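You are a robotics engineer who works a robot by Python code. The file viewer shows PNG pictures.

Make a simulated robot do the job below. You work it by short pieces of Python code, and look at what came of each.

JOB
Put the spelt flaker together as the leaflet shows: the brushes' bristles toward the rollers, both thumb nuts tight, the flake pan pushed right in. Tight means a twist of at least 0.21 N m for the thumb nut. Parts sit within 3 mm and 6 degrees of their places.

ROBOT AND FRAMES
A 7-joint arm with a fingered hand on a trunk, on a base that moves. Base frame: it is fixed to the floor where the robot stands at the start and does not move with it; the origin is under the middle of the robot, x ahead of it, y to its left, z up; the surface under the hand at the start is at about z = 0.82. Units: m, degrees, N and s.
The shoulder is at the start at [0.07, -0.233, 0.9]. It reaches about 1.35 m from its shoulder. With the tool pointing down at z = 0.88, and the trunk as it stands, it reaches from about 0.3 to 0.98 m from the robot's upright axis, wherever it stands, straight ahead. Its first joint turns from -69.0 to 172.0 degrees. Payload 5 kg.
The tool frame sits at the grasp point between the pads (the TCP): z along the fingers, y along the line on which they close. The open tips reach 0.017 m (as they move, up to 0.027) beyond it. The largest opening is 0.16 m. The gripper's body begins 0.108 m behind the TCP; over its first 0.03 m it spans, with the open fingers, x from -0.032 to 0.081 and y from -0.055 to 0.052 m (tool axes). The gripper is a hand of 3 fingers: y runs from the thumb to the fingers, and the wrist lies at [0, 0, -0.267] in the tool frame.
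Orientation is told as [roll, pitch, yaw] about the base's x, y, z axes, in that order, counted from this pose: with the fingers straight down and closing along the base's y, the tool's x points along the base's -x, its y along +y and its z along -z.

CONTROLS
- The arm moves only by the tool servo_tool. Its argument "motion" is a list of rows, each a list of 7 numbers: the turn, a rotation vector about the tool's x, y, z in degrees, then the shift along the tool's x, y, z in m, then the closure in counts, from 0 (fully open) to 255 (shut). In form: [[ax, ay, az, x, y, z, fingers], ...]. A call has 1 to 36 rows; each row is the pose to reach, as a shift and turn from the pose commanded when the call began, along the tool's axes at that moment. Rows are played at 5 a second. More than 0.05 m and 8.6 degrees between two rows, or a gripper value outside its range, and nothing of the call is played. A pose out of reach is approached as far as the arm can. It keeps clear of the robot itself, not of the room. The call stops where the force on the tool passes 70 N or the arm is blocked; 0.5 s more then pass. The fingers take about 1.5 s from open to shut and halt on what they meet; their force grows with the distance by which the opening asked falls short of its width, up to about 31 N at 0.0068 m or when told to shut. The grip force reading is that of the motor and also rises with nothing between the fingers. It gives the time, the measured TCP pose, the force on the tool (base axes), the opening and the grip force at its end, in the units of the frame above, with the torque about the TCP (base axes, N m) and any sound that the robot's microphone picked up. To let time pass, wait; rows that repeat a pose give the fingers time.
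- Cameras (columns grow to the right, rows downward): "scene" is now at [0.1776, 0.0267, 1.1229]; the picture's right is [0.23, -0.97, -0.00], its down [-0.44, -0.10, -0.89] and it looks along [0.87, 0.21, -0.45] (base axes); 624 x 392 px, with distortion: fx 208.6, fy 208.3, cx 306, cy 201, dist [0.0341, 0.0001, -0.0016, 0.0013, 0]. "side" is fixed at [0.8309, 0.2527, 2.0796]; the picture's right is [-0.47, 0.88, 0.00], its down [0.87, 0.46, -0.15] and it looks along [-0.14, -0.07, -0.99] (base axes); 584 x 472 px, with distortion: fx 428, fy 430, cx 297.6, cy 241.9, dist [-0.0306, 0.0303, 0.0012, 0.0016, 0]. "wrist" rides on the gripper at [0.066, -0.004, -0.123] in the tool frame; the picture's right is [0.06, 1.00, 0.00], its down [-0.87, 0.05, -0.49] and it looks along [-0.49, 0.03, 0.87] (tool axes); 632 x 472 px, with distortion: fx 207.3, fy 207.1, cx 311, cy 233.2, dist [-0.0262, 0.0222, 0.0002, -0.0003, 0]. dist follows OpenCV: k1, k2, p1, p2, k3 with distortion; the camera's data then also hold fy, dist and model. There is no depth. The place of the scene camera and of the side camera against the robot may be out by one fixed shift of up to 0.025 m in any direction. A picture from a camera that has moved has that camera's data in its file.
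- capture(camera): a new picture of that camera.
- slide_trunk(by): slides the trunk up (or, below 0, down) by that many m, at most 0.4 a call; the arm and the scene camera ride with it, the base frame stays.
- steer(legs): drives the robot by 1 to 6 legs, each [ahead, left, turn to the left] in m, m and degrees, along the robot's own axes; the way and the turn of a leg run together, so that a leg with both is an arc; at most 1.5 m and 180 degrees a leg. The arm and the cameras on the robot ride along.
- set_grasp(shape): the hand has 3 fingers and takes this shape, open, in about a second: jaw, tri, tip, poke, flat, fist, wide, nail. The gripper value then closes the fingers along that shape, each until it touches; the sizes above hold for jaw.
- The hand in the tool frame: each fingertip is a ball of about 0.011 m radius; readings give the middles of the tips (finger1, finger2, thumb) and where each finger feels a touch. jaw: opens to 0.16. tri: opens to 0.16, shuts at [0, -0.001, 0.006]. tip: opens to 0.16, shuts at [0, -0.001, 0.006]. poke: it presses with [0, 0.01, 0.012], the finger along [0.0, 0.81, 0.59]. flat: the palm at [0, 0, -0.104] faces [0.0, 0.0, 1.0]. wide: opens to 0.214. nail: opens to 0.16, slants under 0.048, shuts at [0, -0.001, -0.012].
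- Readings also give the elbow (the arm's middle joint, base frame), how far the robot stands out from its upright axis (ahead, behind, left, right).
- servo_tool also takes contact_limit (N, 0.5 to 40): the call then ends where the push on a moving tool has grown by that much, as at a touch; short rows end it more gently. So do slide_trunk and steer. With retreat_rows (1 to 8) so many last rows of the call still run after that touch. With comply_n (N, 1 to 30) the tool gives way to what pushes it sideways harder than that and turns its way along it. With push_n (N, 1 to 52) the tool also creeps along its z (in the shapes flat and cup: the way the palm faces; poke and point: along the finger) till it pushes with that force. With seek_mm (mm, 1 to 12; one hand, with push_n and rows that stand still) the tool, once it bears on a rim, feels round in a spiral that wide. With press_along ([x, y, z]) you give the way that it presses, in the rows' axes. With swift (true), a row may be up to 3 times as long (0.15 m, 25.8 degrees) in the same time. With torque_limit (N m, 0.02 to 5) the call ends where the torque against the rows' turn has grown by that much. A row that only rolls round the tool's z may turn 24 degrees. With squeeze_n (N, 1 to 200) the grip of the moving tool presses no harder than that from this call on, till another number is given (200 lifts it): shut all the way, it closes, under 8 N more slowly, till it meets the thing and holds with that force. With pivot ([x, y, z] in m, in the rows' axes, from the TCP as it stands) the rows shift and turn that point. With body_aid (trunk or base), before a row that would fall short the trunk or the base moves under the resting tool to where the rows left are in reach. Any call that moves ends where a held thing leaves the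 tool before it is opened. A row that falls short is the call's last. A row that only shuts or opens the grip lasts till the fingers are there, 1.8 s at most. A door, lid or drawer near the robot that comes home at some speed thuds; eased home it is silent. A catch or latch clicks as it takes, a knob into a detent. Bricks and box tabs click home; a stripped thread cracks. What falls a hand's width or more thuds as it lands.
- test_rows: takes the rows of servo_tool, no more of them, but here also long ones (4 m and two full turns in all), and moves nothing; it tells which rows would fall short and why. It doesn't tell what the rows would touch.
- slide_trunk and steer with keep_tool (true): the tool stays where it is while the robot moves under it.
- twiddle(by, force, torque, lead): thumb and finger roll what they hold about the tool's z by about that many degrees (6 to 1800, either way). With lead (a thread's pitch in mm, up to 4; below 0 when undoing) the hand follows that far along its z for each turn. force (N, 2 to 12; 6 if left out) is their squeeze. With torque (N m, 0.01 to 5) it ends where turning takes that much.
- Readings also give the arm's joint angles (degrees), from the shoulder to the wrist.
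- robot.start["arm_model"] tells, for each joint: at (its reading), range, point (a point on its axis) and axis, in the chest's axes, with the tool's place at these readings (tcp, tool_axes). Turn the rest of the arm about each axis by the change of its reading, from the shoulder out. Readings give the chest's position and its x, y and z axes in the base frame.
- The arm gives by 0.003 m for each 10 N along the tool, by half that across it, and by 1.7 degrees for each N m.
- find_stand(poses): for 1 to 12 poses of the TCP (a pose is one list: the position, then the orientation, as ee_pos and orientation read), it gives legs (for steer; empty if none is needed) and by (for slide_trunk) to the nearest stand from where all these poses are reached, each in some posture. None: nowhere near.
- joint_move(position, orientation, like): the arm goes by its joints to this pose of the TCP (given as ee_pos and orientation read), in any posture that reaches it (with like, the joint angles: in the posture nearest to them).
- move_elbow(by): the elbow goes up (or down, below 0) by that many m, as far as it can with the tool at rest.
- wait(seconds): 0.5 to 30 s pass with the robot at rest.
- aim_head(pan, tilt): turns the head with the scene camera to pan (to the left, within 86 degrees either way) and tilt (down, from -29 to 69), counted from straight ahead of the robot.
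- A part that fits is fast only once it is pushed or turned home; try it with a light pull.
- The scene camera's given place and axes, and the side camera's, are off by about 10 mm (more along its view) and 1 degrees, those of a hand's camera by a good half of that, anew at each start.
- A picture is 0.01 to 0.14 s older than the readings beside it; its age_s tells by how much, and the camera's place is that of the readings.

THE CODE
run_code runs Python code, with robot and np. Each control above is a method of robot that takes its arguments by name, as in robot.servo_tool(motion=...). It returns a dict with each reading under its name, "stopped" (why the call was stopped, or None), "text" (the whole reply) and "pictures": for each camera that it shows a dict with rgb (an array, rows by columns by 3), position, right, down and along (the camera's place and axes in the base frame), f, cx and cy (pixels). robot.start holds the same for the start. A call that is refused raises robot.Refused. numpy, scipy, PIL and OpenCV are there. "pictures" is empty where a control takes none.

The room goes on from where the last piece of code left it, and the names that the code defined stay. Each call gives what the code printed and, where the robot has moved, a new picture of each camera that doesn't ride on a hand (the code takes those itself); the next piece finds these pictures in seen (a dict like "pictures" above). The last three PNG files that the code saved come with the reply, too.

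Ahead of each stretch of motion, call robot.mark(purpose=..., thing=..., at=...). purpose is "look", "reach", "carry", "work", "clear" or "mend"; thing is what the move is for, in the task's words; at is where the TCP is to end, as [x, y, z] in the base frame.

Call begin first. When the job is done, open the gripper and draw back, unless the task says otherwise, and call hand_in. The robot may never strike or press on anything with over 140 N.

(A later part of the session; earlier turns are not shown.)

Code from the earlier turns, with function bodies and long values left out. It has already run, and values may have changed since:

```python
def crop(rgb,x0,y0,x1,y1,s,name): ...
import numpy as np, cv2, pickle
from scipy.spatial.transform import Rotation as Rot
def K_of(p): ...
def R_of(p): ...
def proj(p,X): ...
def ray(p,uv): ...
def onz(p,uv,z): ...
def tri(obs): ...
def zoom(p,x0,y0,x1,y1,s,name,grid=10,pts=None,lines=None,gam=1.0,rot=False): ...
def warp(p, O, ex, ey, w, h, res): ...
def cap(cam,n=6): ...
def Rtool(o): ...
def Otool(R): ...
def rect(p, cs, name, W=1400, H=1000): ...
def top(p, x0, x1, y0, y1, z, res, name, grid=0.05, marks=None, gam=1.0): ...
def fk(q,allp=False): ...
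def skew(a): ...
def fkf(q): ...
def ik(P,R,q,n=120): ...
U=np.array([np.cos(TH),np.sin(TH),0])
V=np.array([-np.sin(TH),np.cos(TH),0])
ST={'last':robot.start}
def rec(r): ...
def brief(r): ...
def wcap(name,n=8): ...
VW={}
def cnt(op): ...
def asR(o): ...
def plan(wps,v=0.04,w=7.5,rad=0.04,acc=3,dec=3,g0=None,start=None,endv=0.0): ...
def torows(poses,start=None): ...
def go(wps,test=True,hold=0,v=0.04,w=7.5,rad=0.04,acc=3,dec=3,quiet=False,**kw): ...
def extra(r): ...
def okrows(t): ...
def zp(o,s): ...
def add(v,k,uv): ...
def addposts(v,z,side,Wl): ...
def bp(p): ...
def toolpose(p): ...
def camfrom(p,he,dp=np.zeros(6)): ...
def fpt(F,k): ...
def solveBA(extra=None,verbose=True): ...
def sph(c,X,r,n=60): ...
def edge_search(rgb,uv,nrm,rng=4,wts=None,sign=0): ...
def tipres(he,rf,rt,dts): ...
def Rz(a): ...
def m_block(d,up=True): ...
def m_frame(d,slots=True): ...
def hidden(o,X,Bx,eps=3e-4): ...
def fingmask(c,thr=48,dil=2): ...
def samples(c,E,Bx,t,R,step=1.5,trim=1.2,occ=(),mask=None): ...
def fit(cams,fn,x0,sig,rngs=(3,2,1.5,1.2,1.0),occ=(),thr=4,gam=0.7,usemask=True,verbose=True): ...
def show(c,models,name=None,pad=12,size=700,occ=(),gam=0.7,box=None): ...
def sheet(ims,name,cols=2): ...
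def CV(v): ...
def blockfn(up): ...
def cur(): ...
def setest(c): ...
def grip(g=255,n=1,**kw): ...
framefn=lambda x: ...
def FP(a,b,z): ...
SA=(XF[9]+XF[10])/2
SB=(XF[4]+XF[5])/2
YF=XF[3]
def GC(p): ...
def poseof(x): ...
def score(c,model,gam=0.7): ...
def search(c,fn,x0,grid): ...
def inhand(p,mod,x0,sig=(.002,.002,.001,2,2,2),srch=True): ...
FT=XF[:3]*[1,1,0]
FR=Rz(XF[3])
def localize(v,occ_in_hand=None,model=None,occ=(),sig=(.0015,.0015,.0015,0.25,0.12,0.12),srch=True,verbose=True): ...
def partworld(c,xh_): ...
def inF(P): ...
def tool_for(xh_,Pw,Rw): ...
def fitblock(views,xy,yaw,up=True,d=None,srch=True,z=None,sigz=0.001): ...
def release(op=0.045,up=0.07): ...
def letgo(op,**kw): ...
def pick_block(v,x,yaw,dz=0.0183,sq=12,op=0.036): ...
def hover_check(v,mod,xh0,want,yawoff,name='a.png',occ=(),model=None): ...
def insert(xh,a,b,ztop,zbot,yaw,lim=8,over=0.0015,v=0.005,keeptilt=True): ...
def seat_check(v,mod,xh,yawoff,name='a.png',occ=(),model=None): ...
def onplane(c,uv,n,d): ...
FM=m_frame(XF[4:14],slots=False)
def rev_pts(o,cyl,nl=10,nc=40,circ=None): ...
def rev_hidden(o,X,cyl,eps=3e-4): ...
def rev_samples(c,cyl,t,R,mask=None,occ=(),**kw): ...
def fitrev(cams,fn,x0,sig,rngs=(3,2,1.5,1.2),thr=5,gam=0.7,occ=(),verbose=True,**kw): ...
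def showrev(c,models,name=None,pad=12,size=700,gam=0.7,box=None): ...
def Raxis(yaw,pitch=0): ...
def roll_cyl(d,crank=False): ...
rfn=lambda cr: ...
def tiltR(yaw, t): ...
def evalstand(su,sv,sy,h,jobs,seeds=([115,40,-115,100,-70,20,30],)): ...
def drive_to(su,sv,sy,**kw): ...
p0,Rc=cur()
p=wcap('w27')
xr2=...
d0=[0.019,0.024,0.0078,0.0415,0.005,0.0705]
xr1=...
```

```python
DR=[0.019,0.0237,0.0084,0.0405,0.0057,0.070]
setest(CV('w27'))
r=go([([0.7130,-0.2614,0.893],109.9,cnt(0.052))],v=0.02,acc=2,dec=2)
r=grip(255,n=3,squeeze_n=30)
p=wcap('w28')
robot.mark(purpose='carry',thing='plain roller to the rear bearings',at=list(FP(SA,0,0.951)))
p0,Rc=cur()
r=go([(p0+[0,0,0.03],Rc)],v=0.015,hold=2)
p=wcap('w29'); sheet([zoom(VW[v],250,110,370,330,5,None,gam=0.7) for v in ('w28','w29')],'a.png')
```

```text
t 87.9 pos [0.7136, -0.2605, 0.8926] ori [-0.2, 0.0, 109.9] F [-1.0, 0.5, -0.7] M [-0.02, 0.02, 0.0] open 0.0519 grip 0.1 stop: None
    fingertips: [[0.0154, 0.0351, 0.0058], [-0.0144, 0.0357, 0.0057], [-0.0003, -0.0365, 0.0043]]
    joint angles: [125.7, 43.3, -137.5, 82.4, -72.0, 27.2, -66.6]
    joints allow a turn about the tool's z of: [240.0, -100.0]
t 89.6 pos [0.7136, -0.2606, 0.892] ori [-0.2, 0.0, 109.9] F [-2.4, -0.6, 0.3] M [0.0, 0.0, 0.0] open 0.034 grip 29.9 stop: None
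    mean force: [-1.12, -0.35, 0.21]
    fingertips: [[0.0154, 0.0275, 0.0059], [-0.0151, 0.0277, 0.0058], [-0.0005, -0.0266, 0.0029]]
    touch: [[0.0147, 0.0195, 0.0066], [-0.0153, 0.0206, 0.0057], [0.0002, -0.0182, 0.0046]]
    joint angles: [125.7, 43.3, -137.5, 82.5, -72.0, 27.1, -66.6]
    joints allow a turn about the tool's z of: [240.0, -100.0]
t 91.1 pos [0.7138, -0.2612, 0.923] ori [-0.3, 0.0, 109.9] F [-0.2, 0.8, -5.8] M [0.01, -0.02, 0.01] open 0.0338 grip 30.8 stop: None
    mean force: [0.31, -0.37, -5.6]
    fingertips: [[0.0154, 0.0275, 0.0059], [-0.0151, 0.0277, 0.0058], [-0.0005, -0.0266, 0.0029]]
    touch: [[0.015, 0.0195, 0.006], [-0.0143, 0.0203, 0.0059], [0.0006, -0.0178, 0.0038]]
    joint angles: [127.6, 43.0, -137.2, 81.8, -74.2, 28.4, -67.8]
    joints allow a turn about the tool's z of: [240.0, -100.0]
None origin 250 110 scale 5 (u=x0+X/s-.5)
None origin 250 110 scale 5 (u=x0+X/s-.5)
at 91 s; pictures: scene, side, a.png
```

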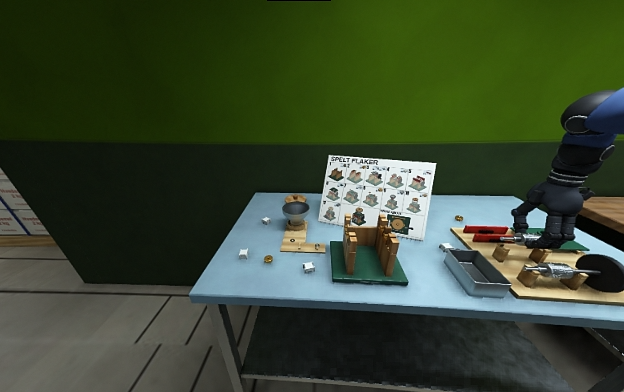

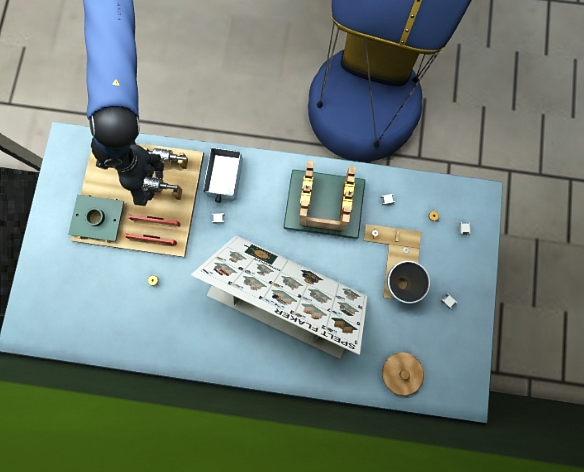

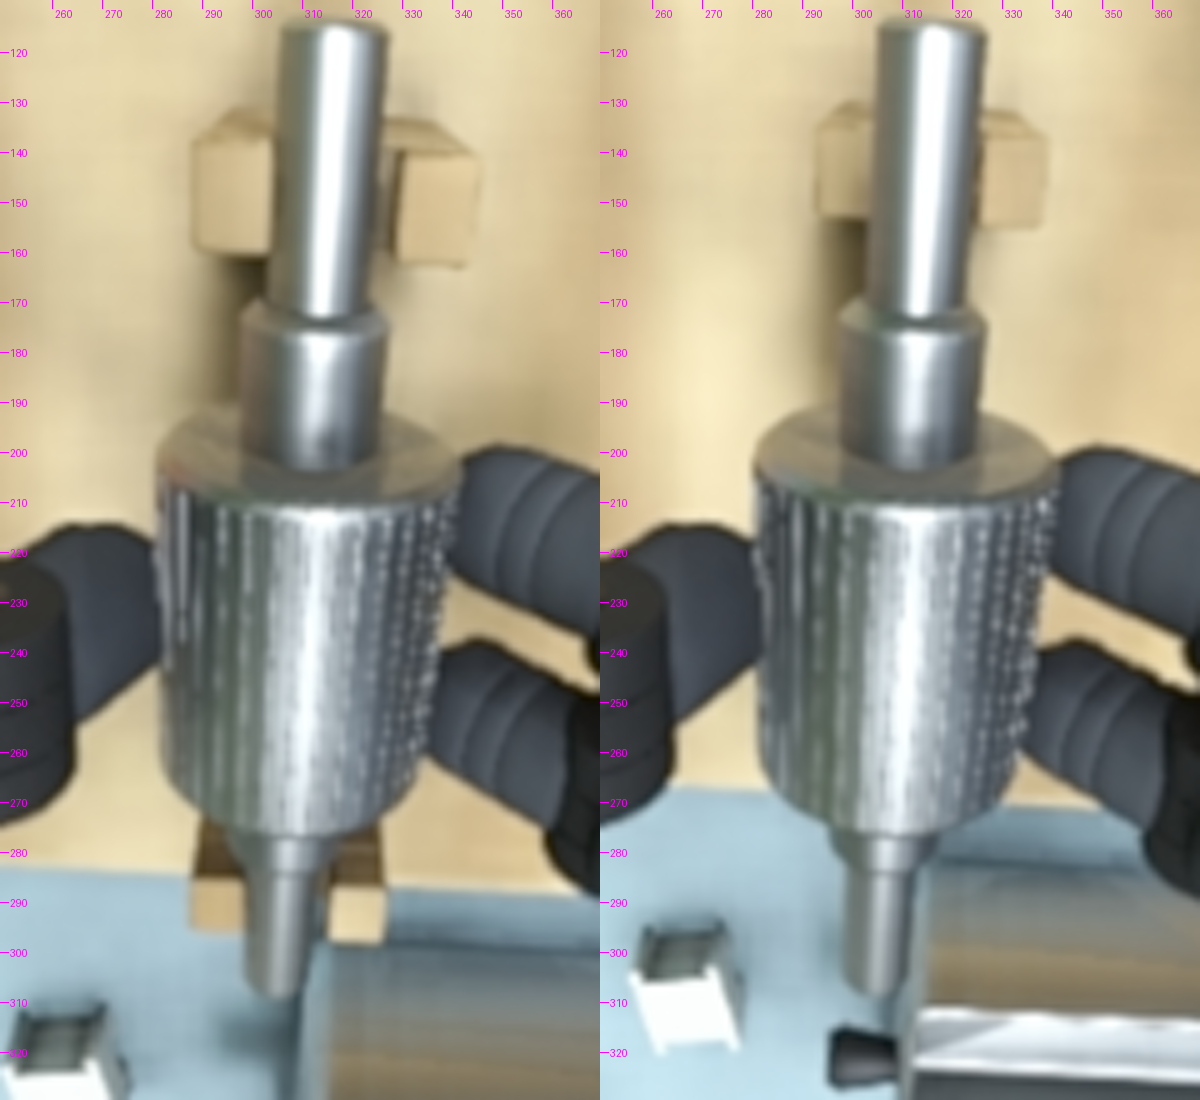

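```python
xg=fitrev([GC(VW['w29'])],rfn(False),np.r_[0,0,-0.004,0,0,DR],[.002,.001,.001,1,0.3]+[.0002,.001,.0003,.001,.0003,.001],rngs=(2,1.5,1.2,1.0))
showrev(GC(VW['w29']),[rfn(False)(xg)],'b.png',size=1000)
def rpose(xg): return np.r_[xg[:3],xg[3],0,-xg[4]]
xh=rpose(xg)
p0,Rc=cur(); tg,tR=tool_for(xh,FP(SA,0,0.964),Rz(YF+90))
r=go([(p0+[-0.005,0,0.11],Rc),(FP(SA,-0.12,1.055),110),(tg+[0,0,0.08],tR),(tg,tR)],v=0.035)
p=wcap('w30'); c,oc=localize('w30'); zoom(p,120,60,500,400,3,'a.png',gam=0.7); show(c,[(*FM,FT,FR)],'c.png',size=1200)
```

```text
fitrev n 263 rms px 0.44 x [-0.0002  0.0011 -0.0041  0.1415  0.38    0.019   0.0236  0.0086  0.0396  0.0058  0.07  ] sd [0.0004 0.     0.0007 0.0482 0.1852 0.0001 0.0002 0.0001 0.0003 0.0001 0.0004]
t 95.7 pos [0.5353, 0.1903, 0.9712] ori [0.3, 0.0, 109.9] F [0.1, -0.7, -6.3] M [-0.01, 0.03, 0.01] open 0.0335 grip 29.9 stop: None
    fingertips: [[0.015, 0.0269, 0.0058], [-0.0151, 0.0277, 0.0058], [-0.0005, -0.0266, 0.0029]]
    touch: [[0.0147, 0.0196, 0.0062], [-0.0145, 0.02, 0.0063], [0.0006, -0.018, 0.0037]]
    joint angles: [128.1, 17.7, -120.4, 99.8, -67.0, 32.6, -20.5]
    joints allow a turn about the tool's z of: [190.0, -160.0]
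fit n 550 rms px 0.41 x [-0.0016 -0.      0.0018  0.0351  0.0027 -0.0519] sd [0.     0.     0.     0.0229 0.0386 0.0642]
a.png origin 120 60 scale 3 (u=x0+X/s-.5)
at 96 s; pictures: scene, side, b.png, a.png, c.png
```

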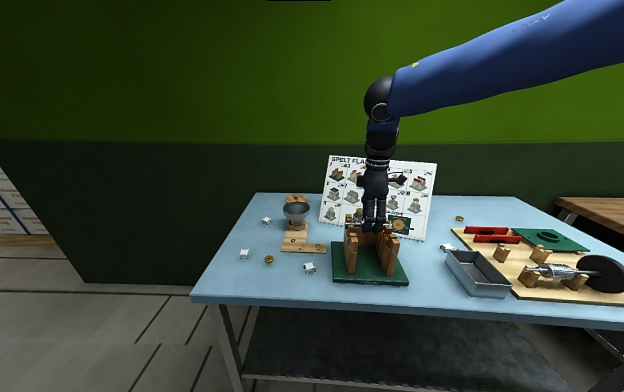

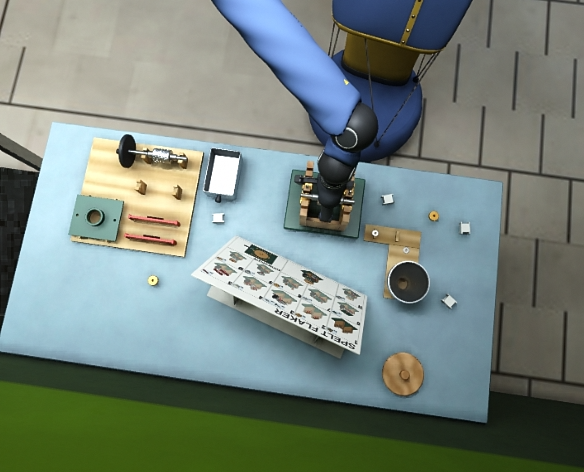

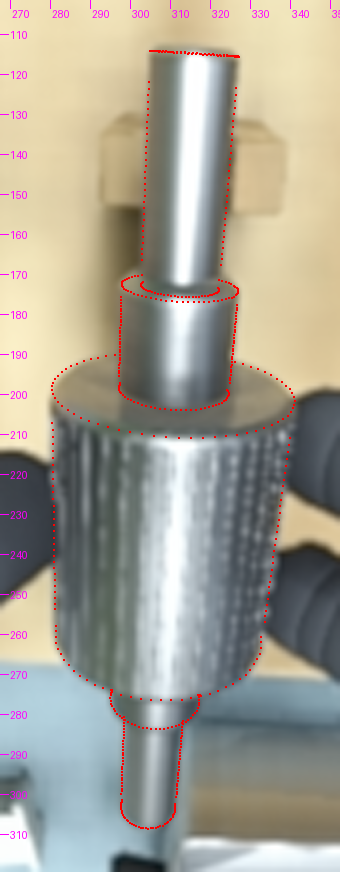

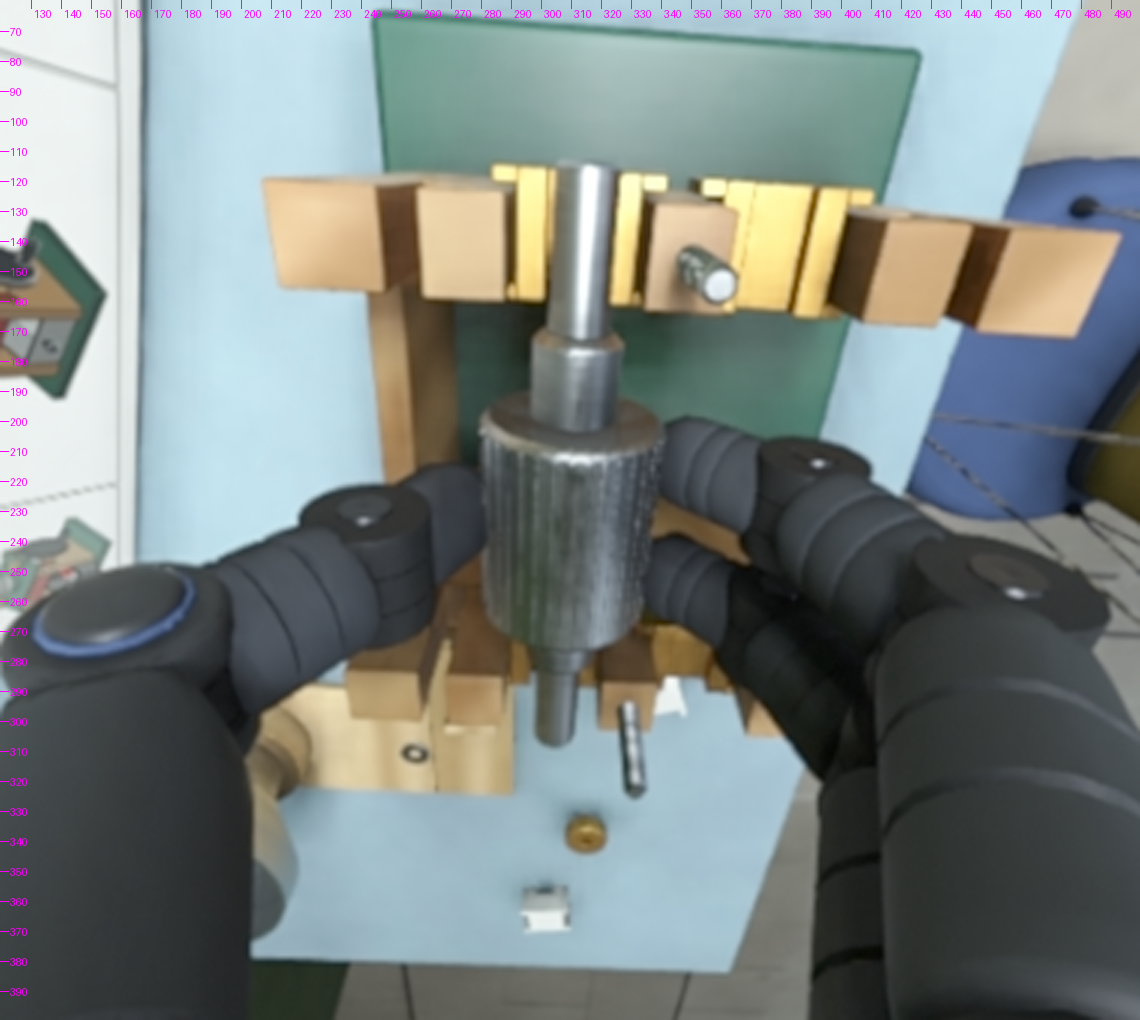

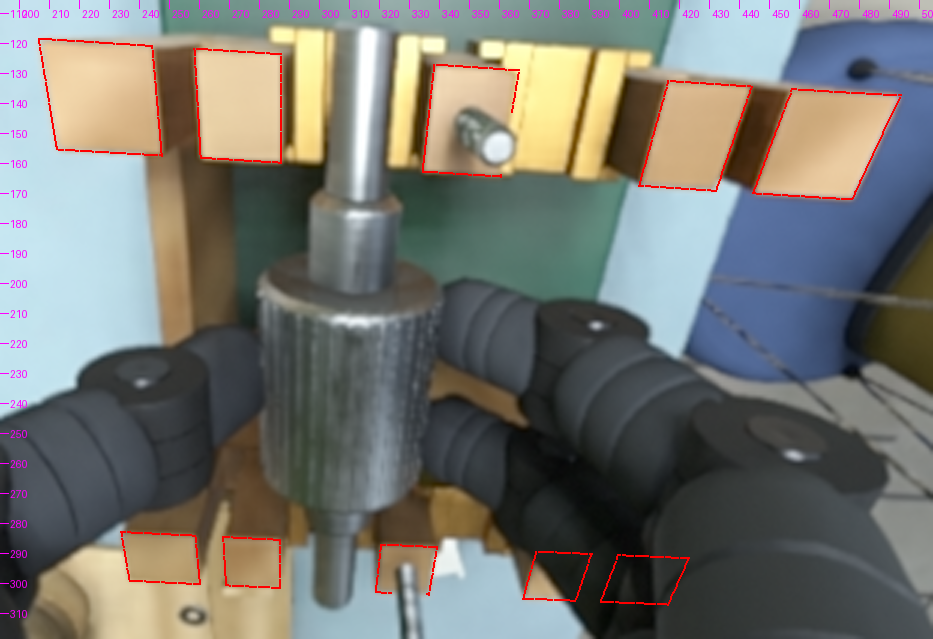

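```python
DR=list(xg[5:])
xg=fitrev([GC(VW['w30'])],rfn(False),xg,[.001,.001,.001,1,0.3]+[0]*6,rngs=(1.5,1.2,1.0)); xh=rpose(xg)
c=CV('w30'); setest(c); t,R=partworld(c,xh); print('roller in frame',inF(t),np.degrees(Rot.from_matrix(FR.T@R@Rz(-90)).as_rotvec()))
r=insert(xh,SA,0,0.958,0.9465,YF+90,lim=8,over=0.003,keeptilt=False,v=0.004)
p=wcap('w31'); c,oc=localize('w31'); xg=fitrev([GC(p)],rfn(False),xg,[.001,.001,.001,1,0.3]+[0]*6,rngs=(1.5,1.2,1.0)); t,R=partworld(c,rpose(xg)); print('roller in frame',inF(t),np.degrees(Rot.from_matrix(FR.T@R@Rz(-90)).as_rotvec())); setest(c)
zoom(p,220,90,420,340,5,'a.png',gam=0.7)
```

```text
fitrev n 194 rms px 0.40 x [-0.0001  0.0009 -0.0041  0.2523  0.2644  0.019   0.0236  0.0086  0.0396  0.0058  0.07  ] sd [0.0001 0.     0.0001 0.0532 0.1324 0.     0.     0.     0.     0.     0.    ]
roller in frame [0.0194 0.0001 0.9647] [0.2714 0.3372 0.1467]
t 97.5 pos [0.5365, 0.1898, 0.9555] ori [-0.2, 0.4, 109.9] F [0.3, -0.7, -3.7] M [0.0, 0.01, -0.01] open 0.0335 grip 30.3 stop: stopped in row 6: the force on the tool changed by as much as was asked; the commanded pose now lies on the row's line, as far along as the tool got
    fingertips: [[0.015, 0.0269, 0.0058], [-0.0151, 0.0277, 0.0058], [-0.0005, -0.0266, 0.0029]]
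    touch: [[0.0151, 0.0195, 0.0051], [-0.0151, 0.0196, 0.0067], [0.0003, -0.0185, 0.004]]
    joint angles: [127.1, 17.7, -120.5, 100.2, -66.6, 30.8, -20.0]
    joints allow a turn about the tool's z of: [190.0, -160.0]
    stopped in row 6: the force on the tool changed by as much as was asked; the commanded pose now lies on the row's line, as far along as the tool got
F in frame [ 0.0425 -0.7604 -3.7   ]
fit n 589 rms px 0.36 x [-0.0018 -0.0004  0.001   0.029  -0.0688  0.0514] sd [0.     0.     0.     0.0196 0.0307 0.0504]
fitrev n 179 rms px 0.39 x [ 0.      0.0008 -0.0042  0.3001  0.6405  0.019   0.0236  0.0086  0.0396  0.0058  0.07  ] sd [0.     0.0001 0.0001 0.0586 0.1355 0.     0.     0.     0.     0.     0.    ]
roller in frame [ 0.0214 -0.0006  0.9504] [ 0.3126 -0.2238  0.1452]
a.png origin 220 90 scale 5 (u=x0+X/s-.5)
at 98 s; pictures: scene, side, a.png
```

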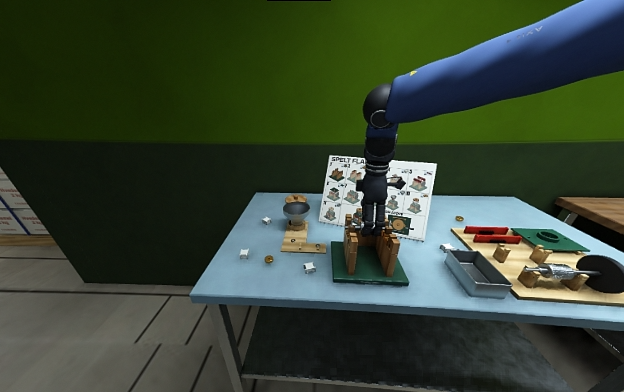

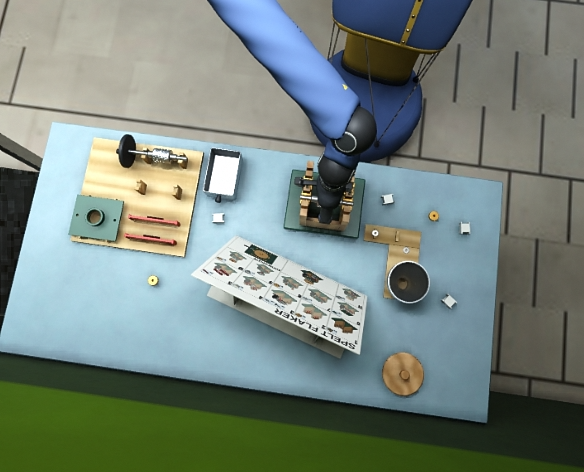

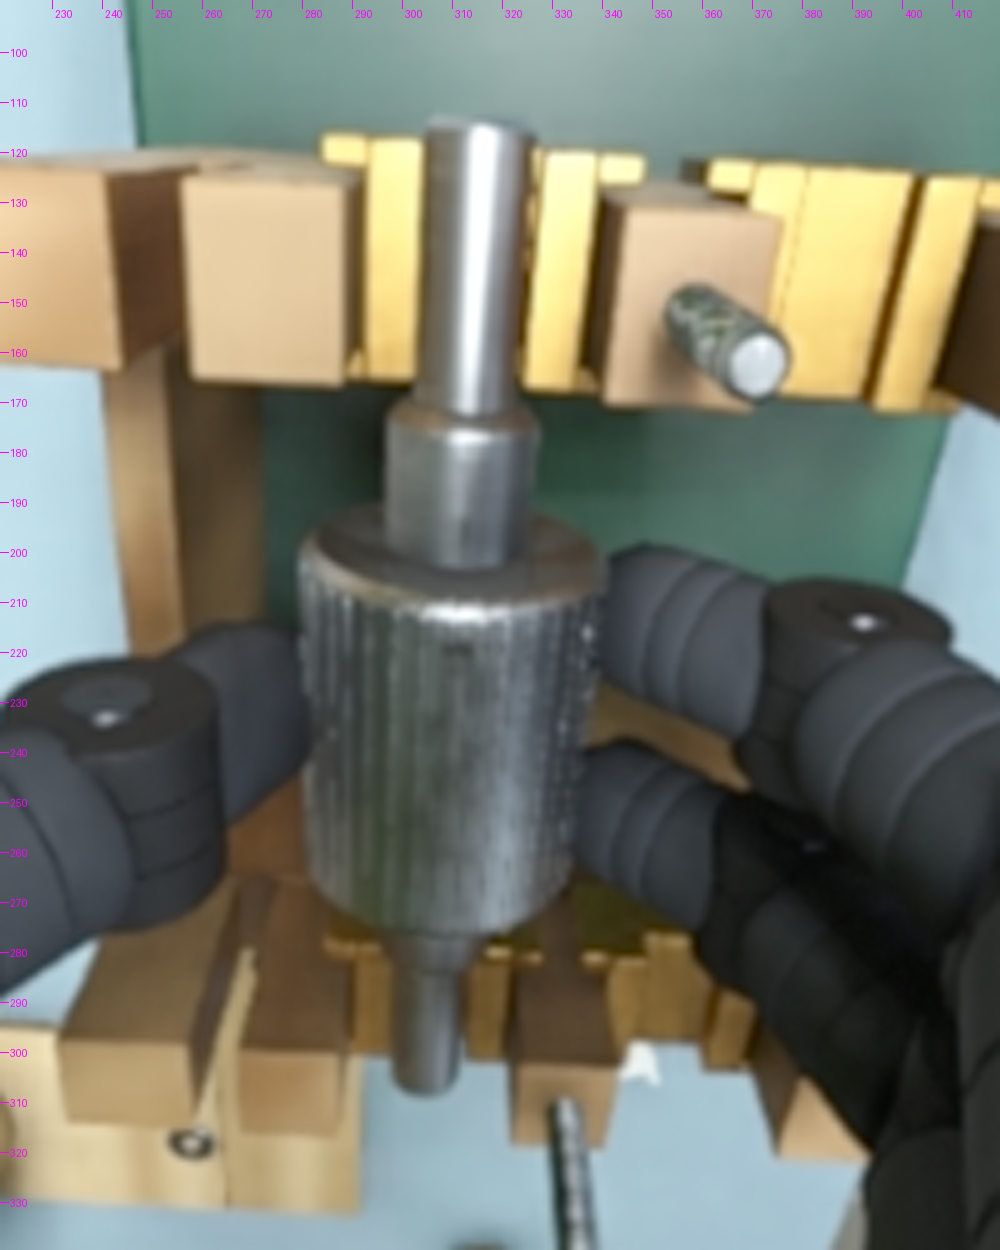

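```python
r=rec(robot.servo_tool(motion=[[0,0,0,0,0,0.0015,255]]*2)); brief(r); extra(r); print(FR.T@r['ft_force'])
if abs((FR.T@r['ft_force'])[0])<2.5 and r['ft_force'][2]>-2.5:
    robot.mark(purpose='clear',thing='plain roller',at=list(FP(SA,0,1.05)))
    letgo(0.052)
p=wcap('w32'); c,oc=localize('w32'); setest(c)
xw=fitrev([c],rfn(False),np.r_[FP(SA,0,0.949),YF+90,0,DR],[.002,.002,.002,1,0.3]+[0]*6,rngs=(2,1.5,1.2,1.0)); print(inF(xw[:3]))
showrev(c,[rfn(False)(xw)],'a.png',size=1000,pad=30)
```

```text
t 98.0 pos [0.5362, 0.1902, 0.9554] ori [-0.3, 0.4, 109.8] F [0.3, -0.2, -0.2] M [0.01, -0.02, 0.01] open 0.0336 grip 29.9 stop: None
    fingertips: [[0.0149, 0.0278, 0.0057], [-0.0151, 0.0277, 0.0058], [-0.0005, -0.0266, 0.0029]]
    touch: [[0.0151, 0.0199, 0.0056], [-0.0149, 0.0197, 0.0061], [0.0003, -0.0179, 0.0035]]
    joint angles: [127.0, 17.7, -120.4, 100.3, -66.6, 30.7, -19.9]
    joints allow a turn about the tool's z of: [190.0, -160.0]
[ 0.2135 -0.2905 -0.2   ]
t 99.6 pos [0.536, 0.1897, 0.9551] ori [-0.3, 0.4, 109.8] F [0.5, -0.6, -0.5] M [-0.01, -0.01, 0.02] open 0.0523 grip 0.0 stop: None
fit n 608 rms px 0.38 x [-0.0013 -0.0001  0.0009 -0.0316 -0.0404  0.0276] sd [0.     0.     0.     0.019  0.0298 0.0475]
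fitrev n 175 rms px 0.40 x [  0.5374   0.1899   0.9505 110.212    0.2727   0.019    0.0236   0.0086   0.0396   0.0058   0.07  ] sd [0.0001 0.0001 0.0002 0.062  0.1383 0.     0.     0.     0.     0.     0.    ]
[ 0.0212 -0.0004  0.9505]
at 100 s; pictures: scene, side, a.png
```

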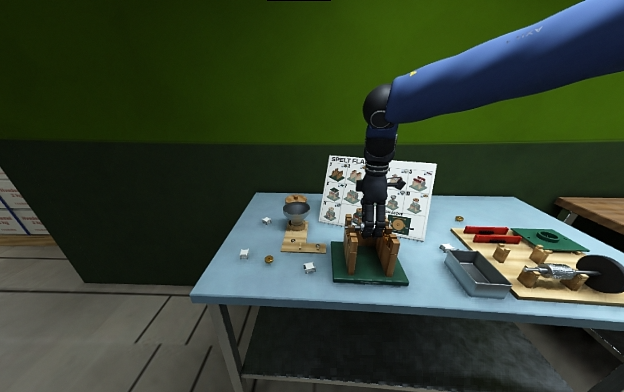

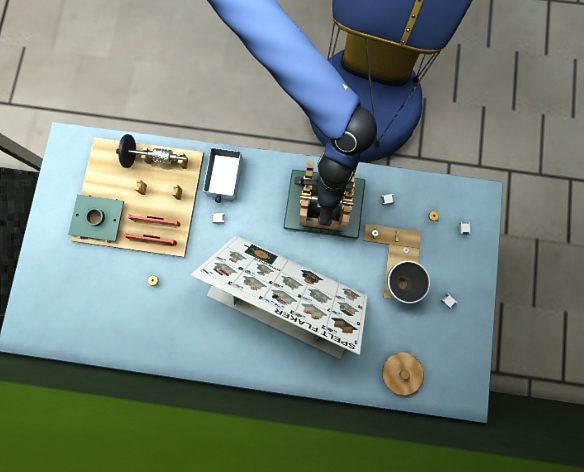

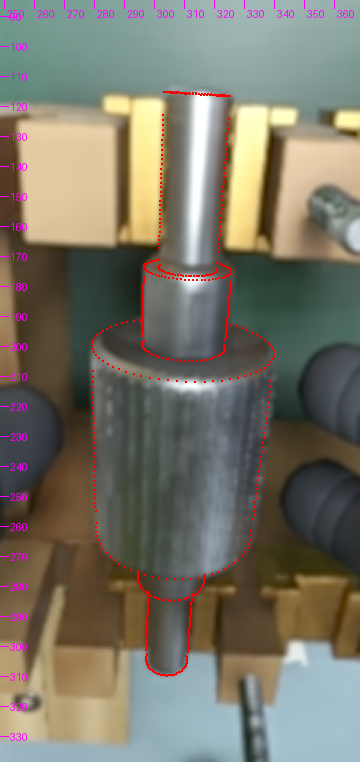

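```python
TILT=53; RT=tiltR(110,TILT)
cr=np.array([0.6242,-0.2932,0.889]); tg=cr-0.005*V-RT[:,2]*0.005
p0,Rc=cur()
wp=[(p0+[0,0,0.085],Rc),([0.57,-0.06,1.04],tiltR(110,22),cnt(0.058)),(tg-RT[:,2]*0.10+[0,0,0.01],RT),(tg-RT[:,2]*0.05,RT)]
robot.mark(purpose='reach',thing='crank roller',at=list(tg))
r=go(wp,v=0.04,w=6)
if r:
    p=wcap('w33'); zoom(p,0,0,632,472,2,'a.png',grid=50)
```

```text
t 104.7 pos [0.5836, -0.3125, 0.9235] ori [-52.9, 0.0, 110.1] F [0.6, 0.0, -0.8] M [-0.01, -0.03, 0.02] open 0.0572 grip 0.1 stop: None
    fingertips: [[0.0148, 0.0394, 0.0067], [-0.0148, 0.0386, 0.0065], [0.0001, -0.0409, 0.0048]]
    joint angles: [135.5, 95.3, -128.4, 127.1, -47.7, -18.0, -74.8]
    joints allow a turn about the tool's z of: [240.0, -90.0]
a.png origin 0 0 scale 2 (u=x0+X/s-.5)
at 105 s; pictures: scene, side, a.png
```

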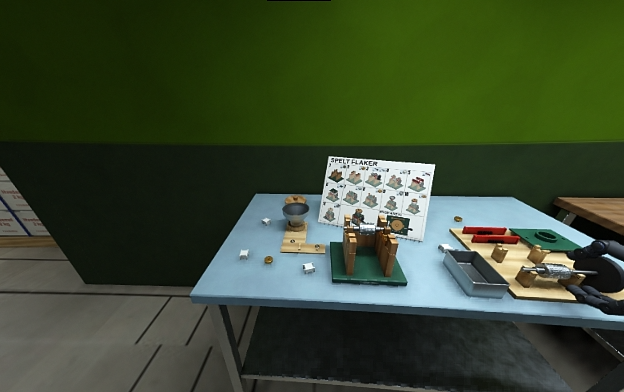

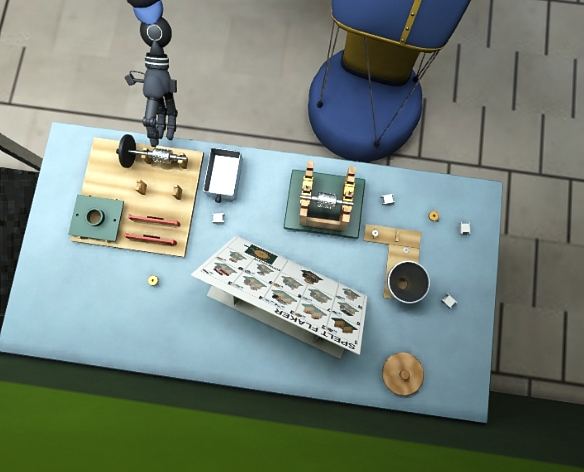

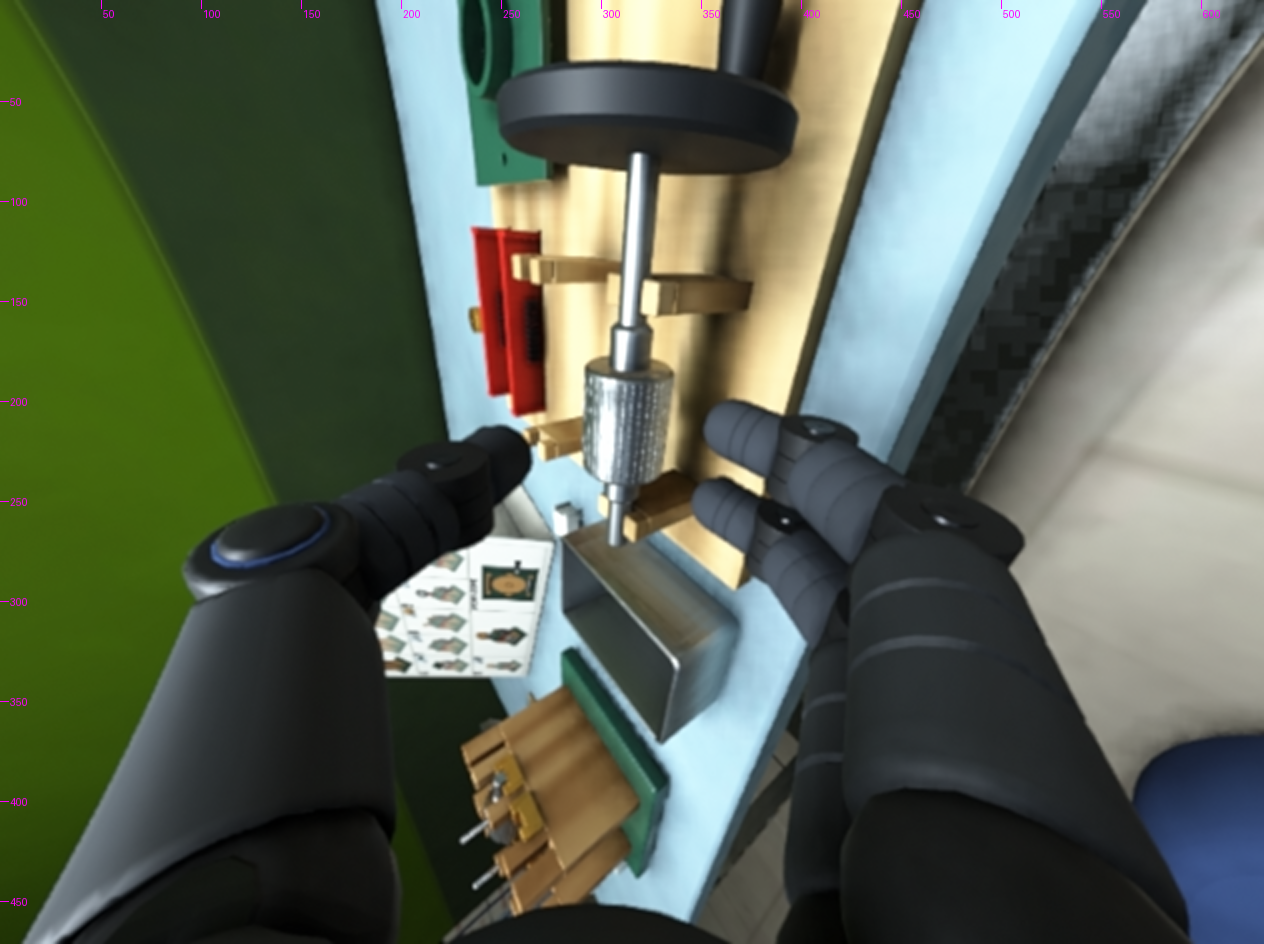

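```python
xr2=fitrev([CV('w33')],rfn(True),np.r_[cr,110,0,DR,0.0972,0.010,0.047],[.002]*3+[1,0.2]+[0]*6+[.002]*3,rngs=(3,2,1.5,1.2,1.0))
showrev(CV('w33'),[rfn(True)(xr2)],'a.png',size=1300)
```

```text
fitrev n 196 rms px 0.47 x [  0.623   -0.295    0.8924 109.2427   0.2949   0.019    0.0236   0.0086   0.0396   0.0058   0.07     0.0947   0.0106   0.0476] sd [0.0003 0.0003 0.0003 0.1039 0.0887 0.     0.     0.     0.     0.     0.     0.0003 0.0002 0.0002]
at 105 s; pictures: a.png
```

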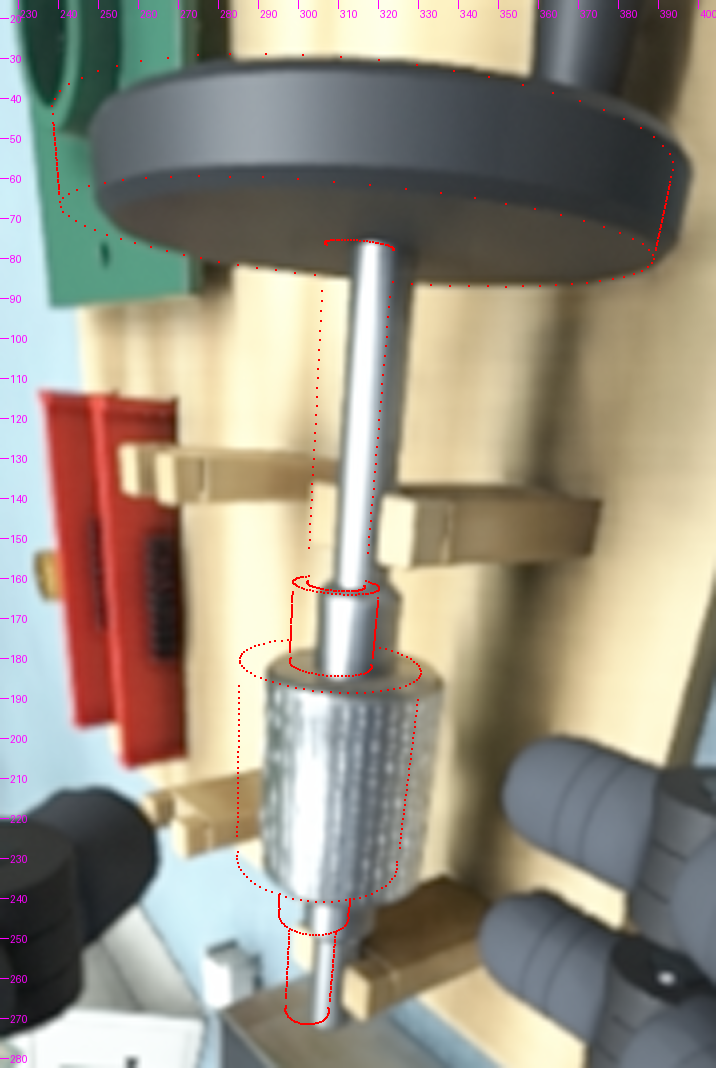

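```python
x0=xr2.copy(); x0[:3]+=RT[:,1]*0.0048; x0[3:5]=[110,0]; x0[11:]=[0.096,0.010,0.047]
xr2=fitrev([CV('w33')],rfn(True),x0,[.002]*3+[1,0.2]+[0]*6+[.002]*3,rngs=(2,1.5,1.2,1.0))
showrev(CV('w33'),[rfn(True)(xr2)],'a.png',size=1300); c=CV('w33'); print(c['tp'],VW['w33']['ee'],c['tR'].T@(xr2[:3]-c['tp']))
```

```text
fitrev n 300 rms px 0.43 x [  0.6205  -0.2942   0.887  110.8448   0.5161   0.019    0.0236   0.0086   0.0396   0.0058   0.07     0.0977   0.0093   0.0477] sd [0.0002 0.0002 0.0002 0.0759 0.0657 0.     0.     0.     0.     0.     0.     0.0002 0.0001 0.0001]
[ 0.5832 -0.312   0.9227] [ 0.5836 -0.3125  0.9235] [-0.004   0.0036  0.0543]
at 105 s; pictures: a.png
```

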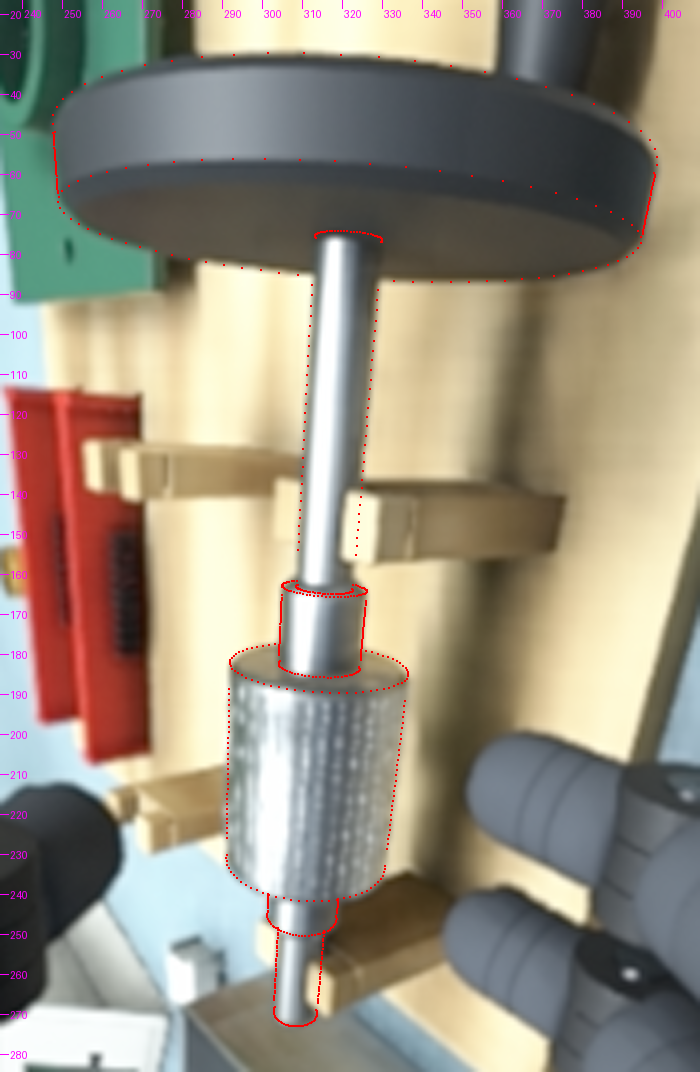

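```python
setest(c)
axd=Raxis(xr2[3],xr2[4])[:,2]; at=c['tR'].T@axd; ang=np.arctan2(-at[1],-at[0]); print(np.degrees(ang))
Rg=c['tR']@Rz(np.degrees(ang))
tg=xr2[:3]-Rg@np.array([-0.005,0.0008,0.0045])
r=go([(tg-Rg[:,2]*0.025,Rg),(tg,Rg,cnt(0.05))],v=0.02,acc=2,dec=2,rad=0.01)
r=grip(255,n=3,squeeze_n=200)
p=wcap('w34')
robot.mark(purpose='carry',thing='crank roller to the front bearings',at=list(FP(-SA,0,0.953)))
p0,Rc=cur()
r=go([(p0+[0,0,0.012],Rc)],v=0.005,hold=2,acc=1,dec=1)
p=wcap('w35'); sheet([zoom(VW[v],200,0,440,330,3,None,gam=0.7) for v in ('w34','w35')],'a.png')
```

```text
-0.033650145771913845
t 106.0 pos [0.6181, -0.3001, 0.8916] ori [-52.8, 0.1, 110.1] F [-0.1, -0.8, 0.2] M [-0.02, -0.04, 0.01] open 0.0462 grip 0.0 stop: None
    fingertips: [[0.015, 0.0336, 0.006], [-0.0143, 0.033, 0.0061], [0.0, -0.0341, 0.0052]]
    joint angles: [131.0, 90.4, -131.6, 123.6, -39.1, -19.3, -75.9]
    joints allow a turn about the tool's z of: [240.0, -90.0]
t 108.0 pos [0.6183, -0.3004, 0.8919] ori [-52.8, 0.1, 110.2] F [-0.2, 2.4, -0.3] M [-0.02, -0.01, 0.04] open 0.0336 grip 30.7 stop: None
    mean force: [0.25, 0.3, 0.06]
    fingertips: [[0.0152, 0.0282, 0.0059], [-0.0145, 0.0286, 0.0055], [0.0002, -0.0266, 0.0042]]
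    touch: [[0.0152, 0.02, 0.0066], [-0.0147, 0.0196, 0.0072], [0.0004, -0.0174, 0.006]]
    joint angles: [131.0, 90.4, -131.6, 123.5, -39.1, -19.1, -76.1]
    joints allow a turn about the tool's z of: [250.0, -90.0]
t 109.1 pos [0.6206, -0.2996, 0.901] ori [-52.6, -0.5, 109.9] F [-2.3, -0.6, -5.6] M [0.27, 0.16, -0.12] open 0.0334 grip 31.0 stop: None
    mean force: [-1.85, -1.39, -6.55]
    fingertips: [[0.0141, 0.0294, 0.0069], [-0.0145, 0.0286, 0.0055], [-0.0001, -0.0263, 0.0038]]
    touch: [[0.0153, 0.0206, 0.0085], [-0.015, 0.0204, 0.007], [-0.0008, -0.0175, 0.006]]
    joint angles: [131.4, 90.3, -130.5, 123.6, -40.6, -18.6, -74.7]
    joints allow a turn about the tool's z of: [240.0, -90.0]
None origin 200 0 scale 3 (u=x0+X/s-.5)
None origin 200 0 scale 3 (u=x0+X/s-.5)
at 109 s; pictures: scene, side, a.png
```

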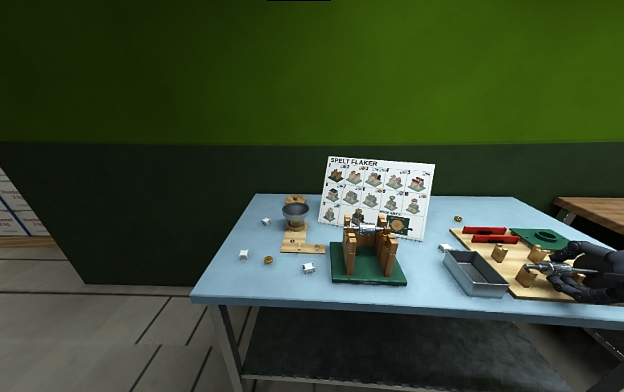

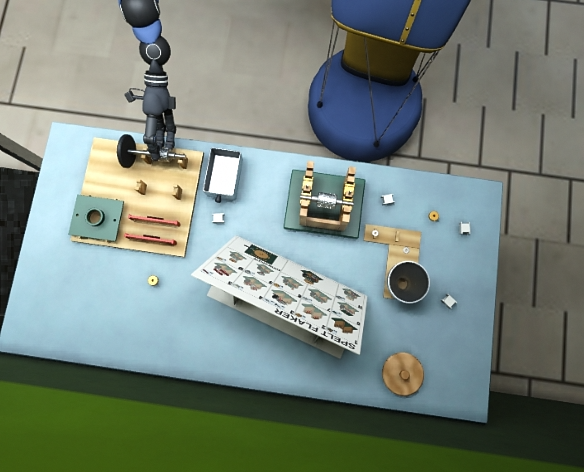

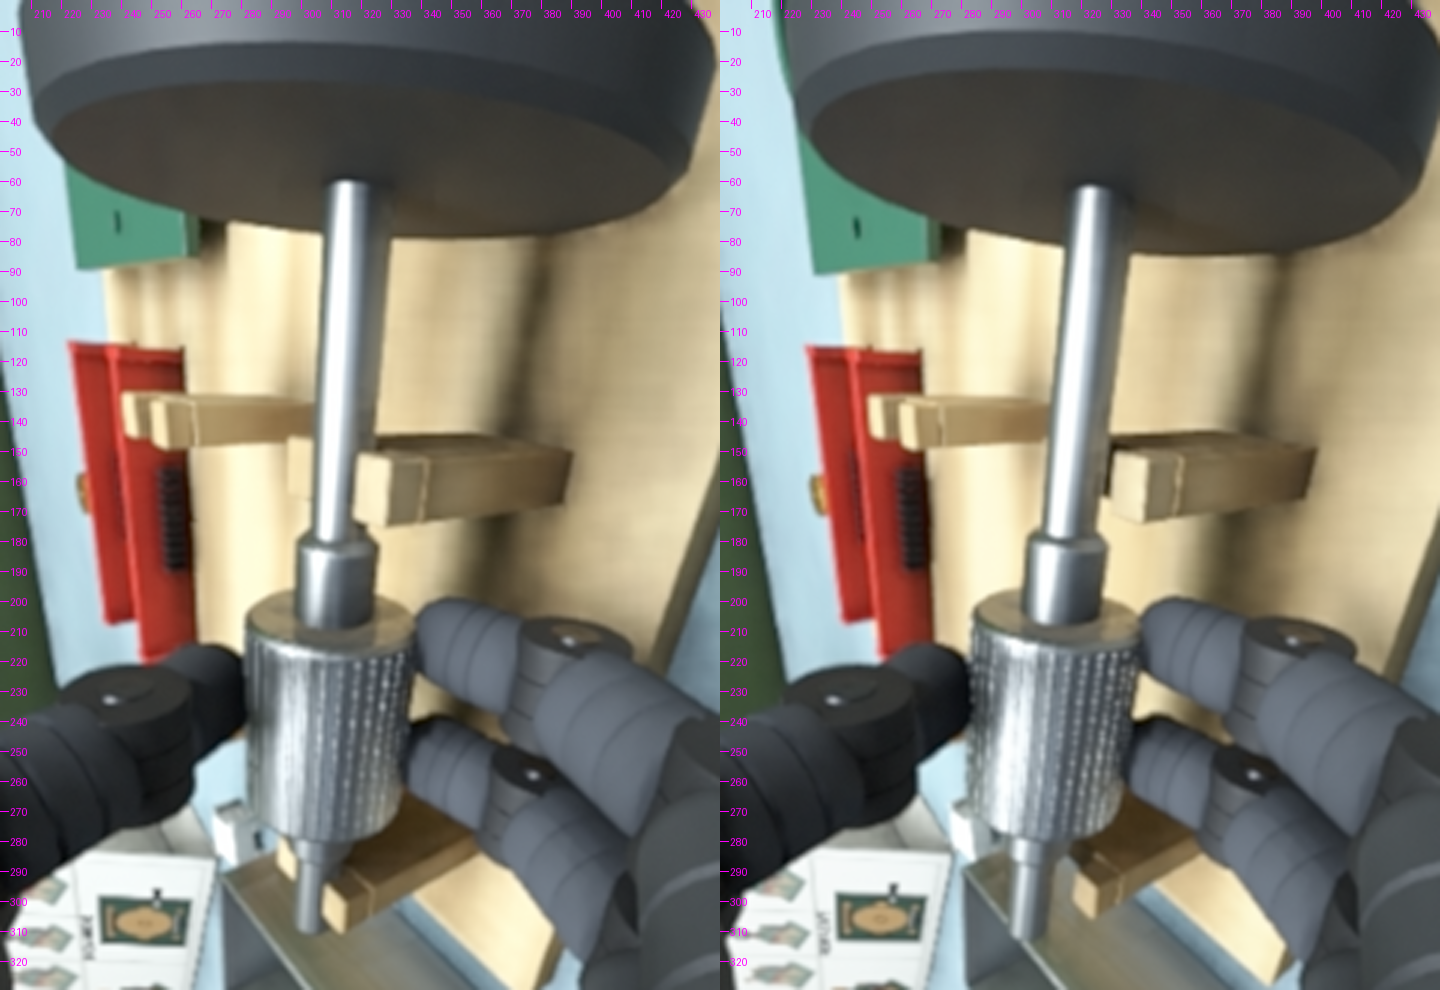

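```python
p0,Rc=cur()
r=go([(p0+[0,0,0.004]-0.0015*U,Rc),(p0+[0,0,0.025]-0.0015*U,Rc)],v=0.007,hold=3,acc=1,dec=1)
p=wcap('w36')
DC=list(xr2[5:])
def crfit(v,x0,rngs=(3,2,1.5,1.2,1.0)):
    return fitrev([GC(VW[v])],rfn(True),x0,[.002,.002,.002,2,2]+[0]*9,rngs=rngs)
g34=crfit('w34',np.r_[0.005,0.001,-0.0055,0,0,DC]); g35=crfit('w35',g34+np.r_[0,0,0,-1.5,0.5,[0]*9]); g36=crfit('w36',g35+np.r_[0,0,0,-0.5,0.3,[0]*9])
sheet([showrev(GC(VW[v]),[rfn(True)(g)],size=700) for v,g in (('w34',g34),('w35',g35),('w36',g36))],'a.png',3)
```

```text
t 110.6 pos [0.6187, -0.3013, 0.9262] ori [-53.1, 0.1, 110.0] F [-0.3, 0.1, -6.8] M [0.26, 0.17, 0.01] open 0.0333 grip 30.8 stop: None
    mean force: [0.14, -0.07, -6.69]
    fingertips: [[0.0141, 0.0294, 0.0069], [-0.0145, 0.0286, 0.0055], [-0.0001, -0.0263, 0.0038]]
    touch: [[0.0147, 0.0218, 0.0077], [-0.0147, 0.0193, 0.0068], [-0.001, -0.0183, 0.0057]]
    joint angles: [132.2, 90.4, -127.8, 124.1, -43.8, -17.9, -73.6]
    joints allow a turn about the tool's z of: [240.0, -90.0]
fitrev n 232 rms px 0.44 x [ 0.0046  0.0012 -0.0057  0.1202  1.2624  0.019   0.0236  0.0086  0.0396  0.0058  0.07    0.0977  0.0093  0.0477] sd [0.     0.     0.0001 0.0342 0.055  0.     0.     0.     0.     0.     0.     0.     0.     0.    ]
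fitrev n 237 rms px 0.45 x [ 0.0043  0.0019 -0.0056 -1.6612  3.3069  0.019   0.0236  0.0086  0.0396  0.0058  0.07    0.0977  0.0093  0.0477] sd [0.     0.     0.0001 0.0392 0.0696 0.     0.     0.     0.     0.     0.     0.     0.     0.    ]
fitrev n 205 rms px 0.43 x [ 0.0044  0.0018 -0.0062 -2.1416  7.8882  0.019   0.0236  0.0086  0.0396  0.0058  0.07    0.0977  0.0093  0.0477] sd [0.     0.0001 0.0001 0.0488 0.0739 0.     0.     0.     0.     0.     0.     0.     0.     0.    ]
at 111 s; pictures: scene, side, a.png
```

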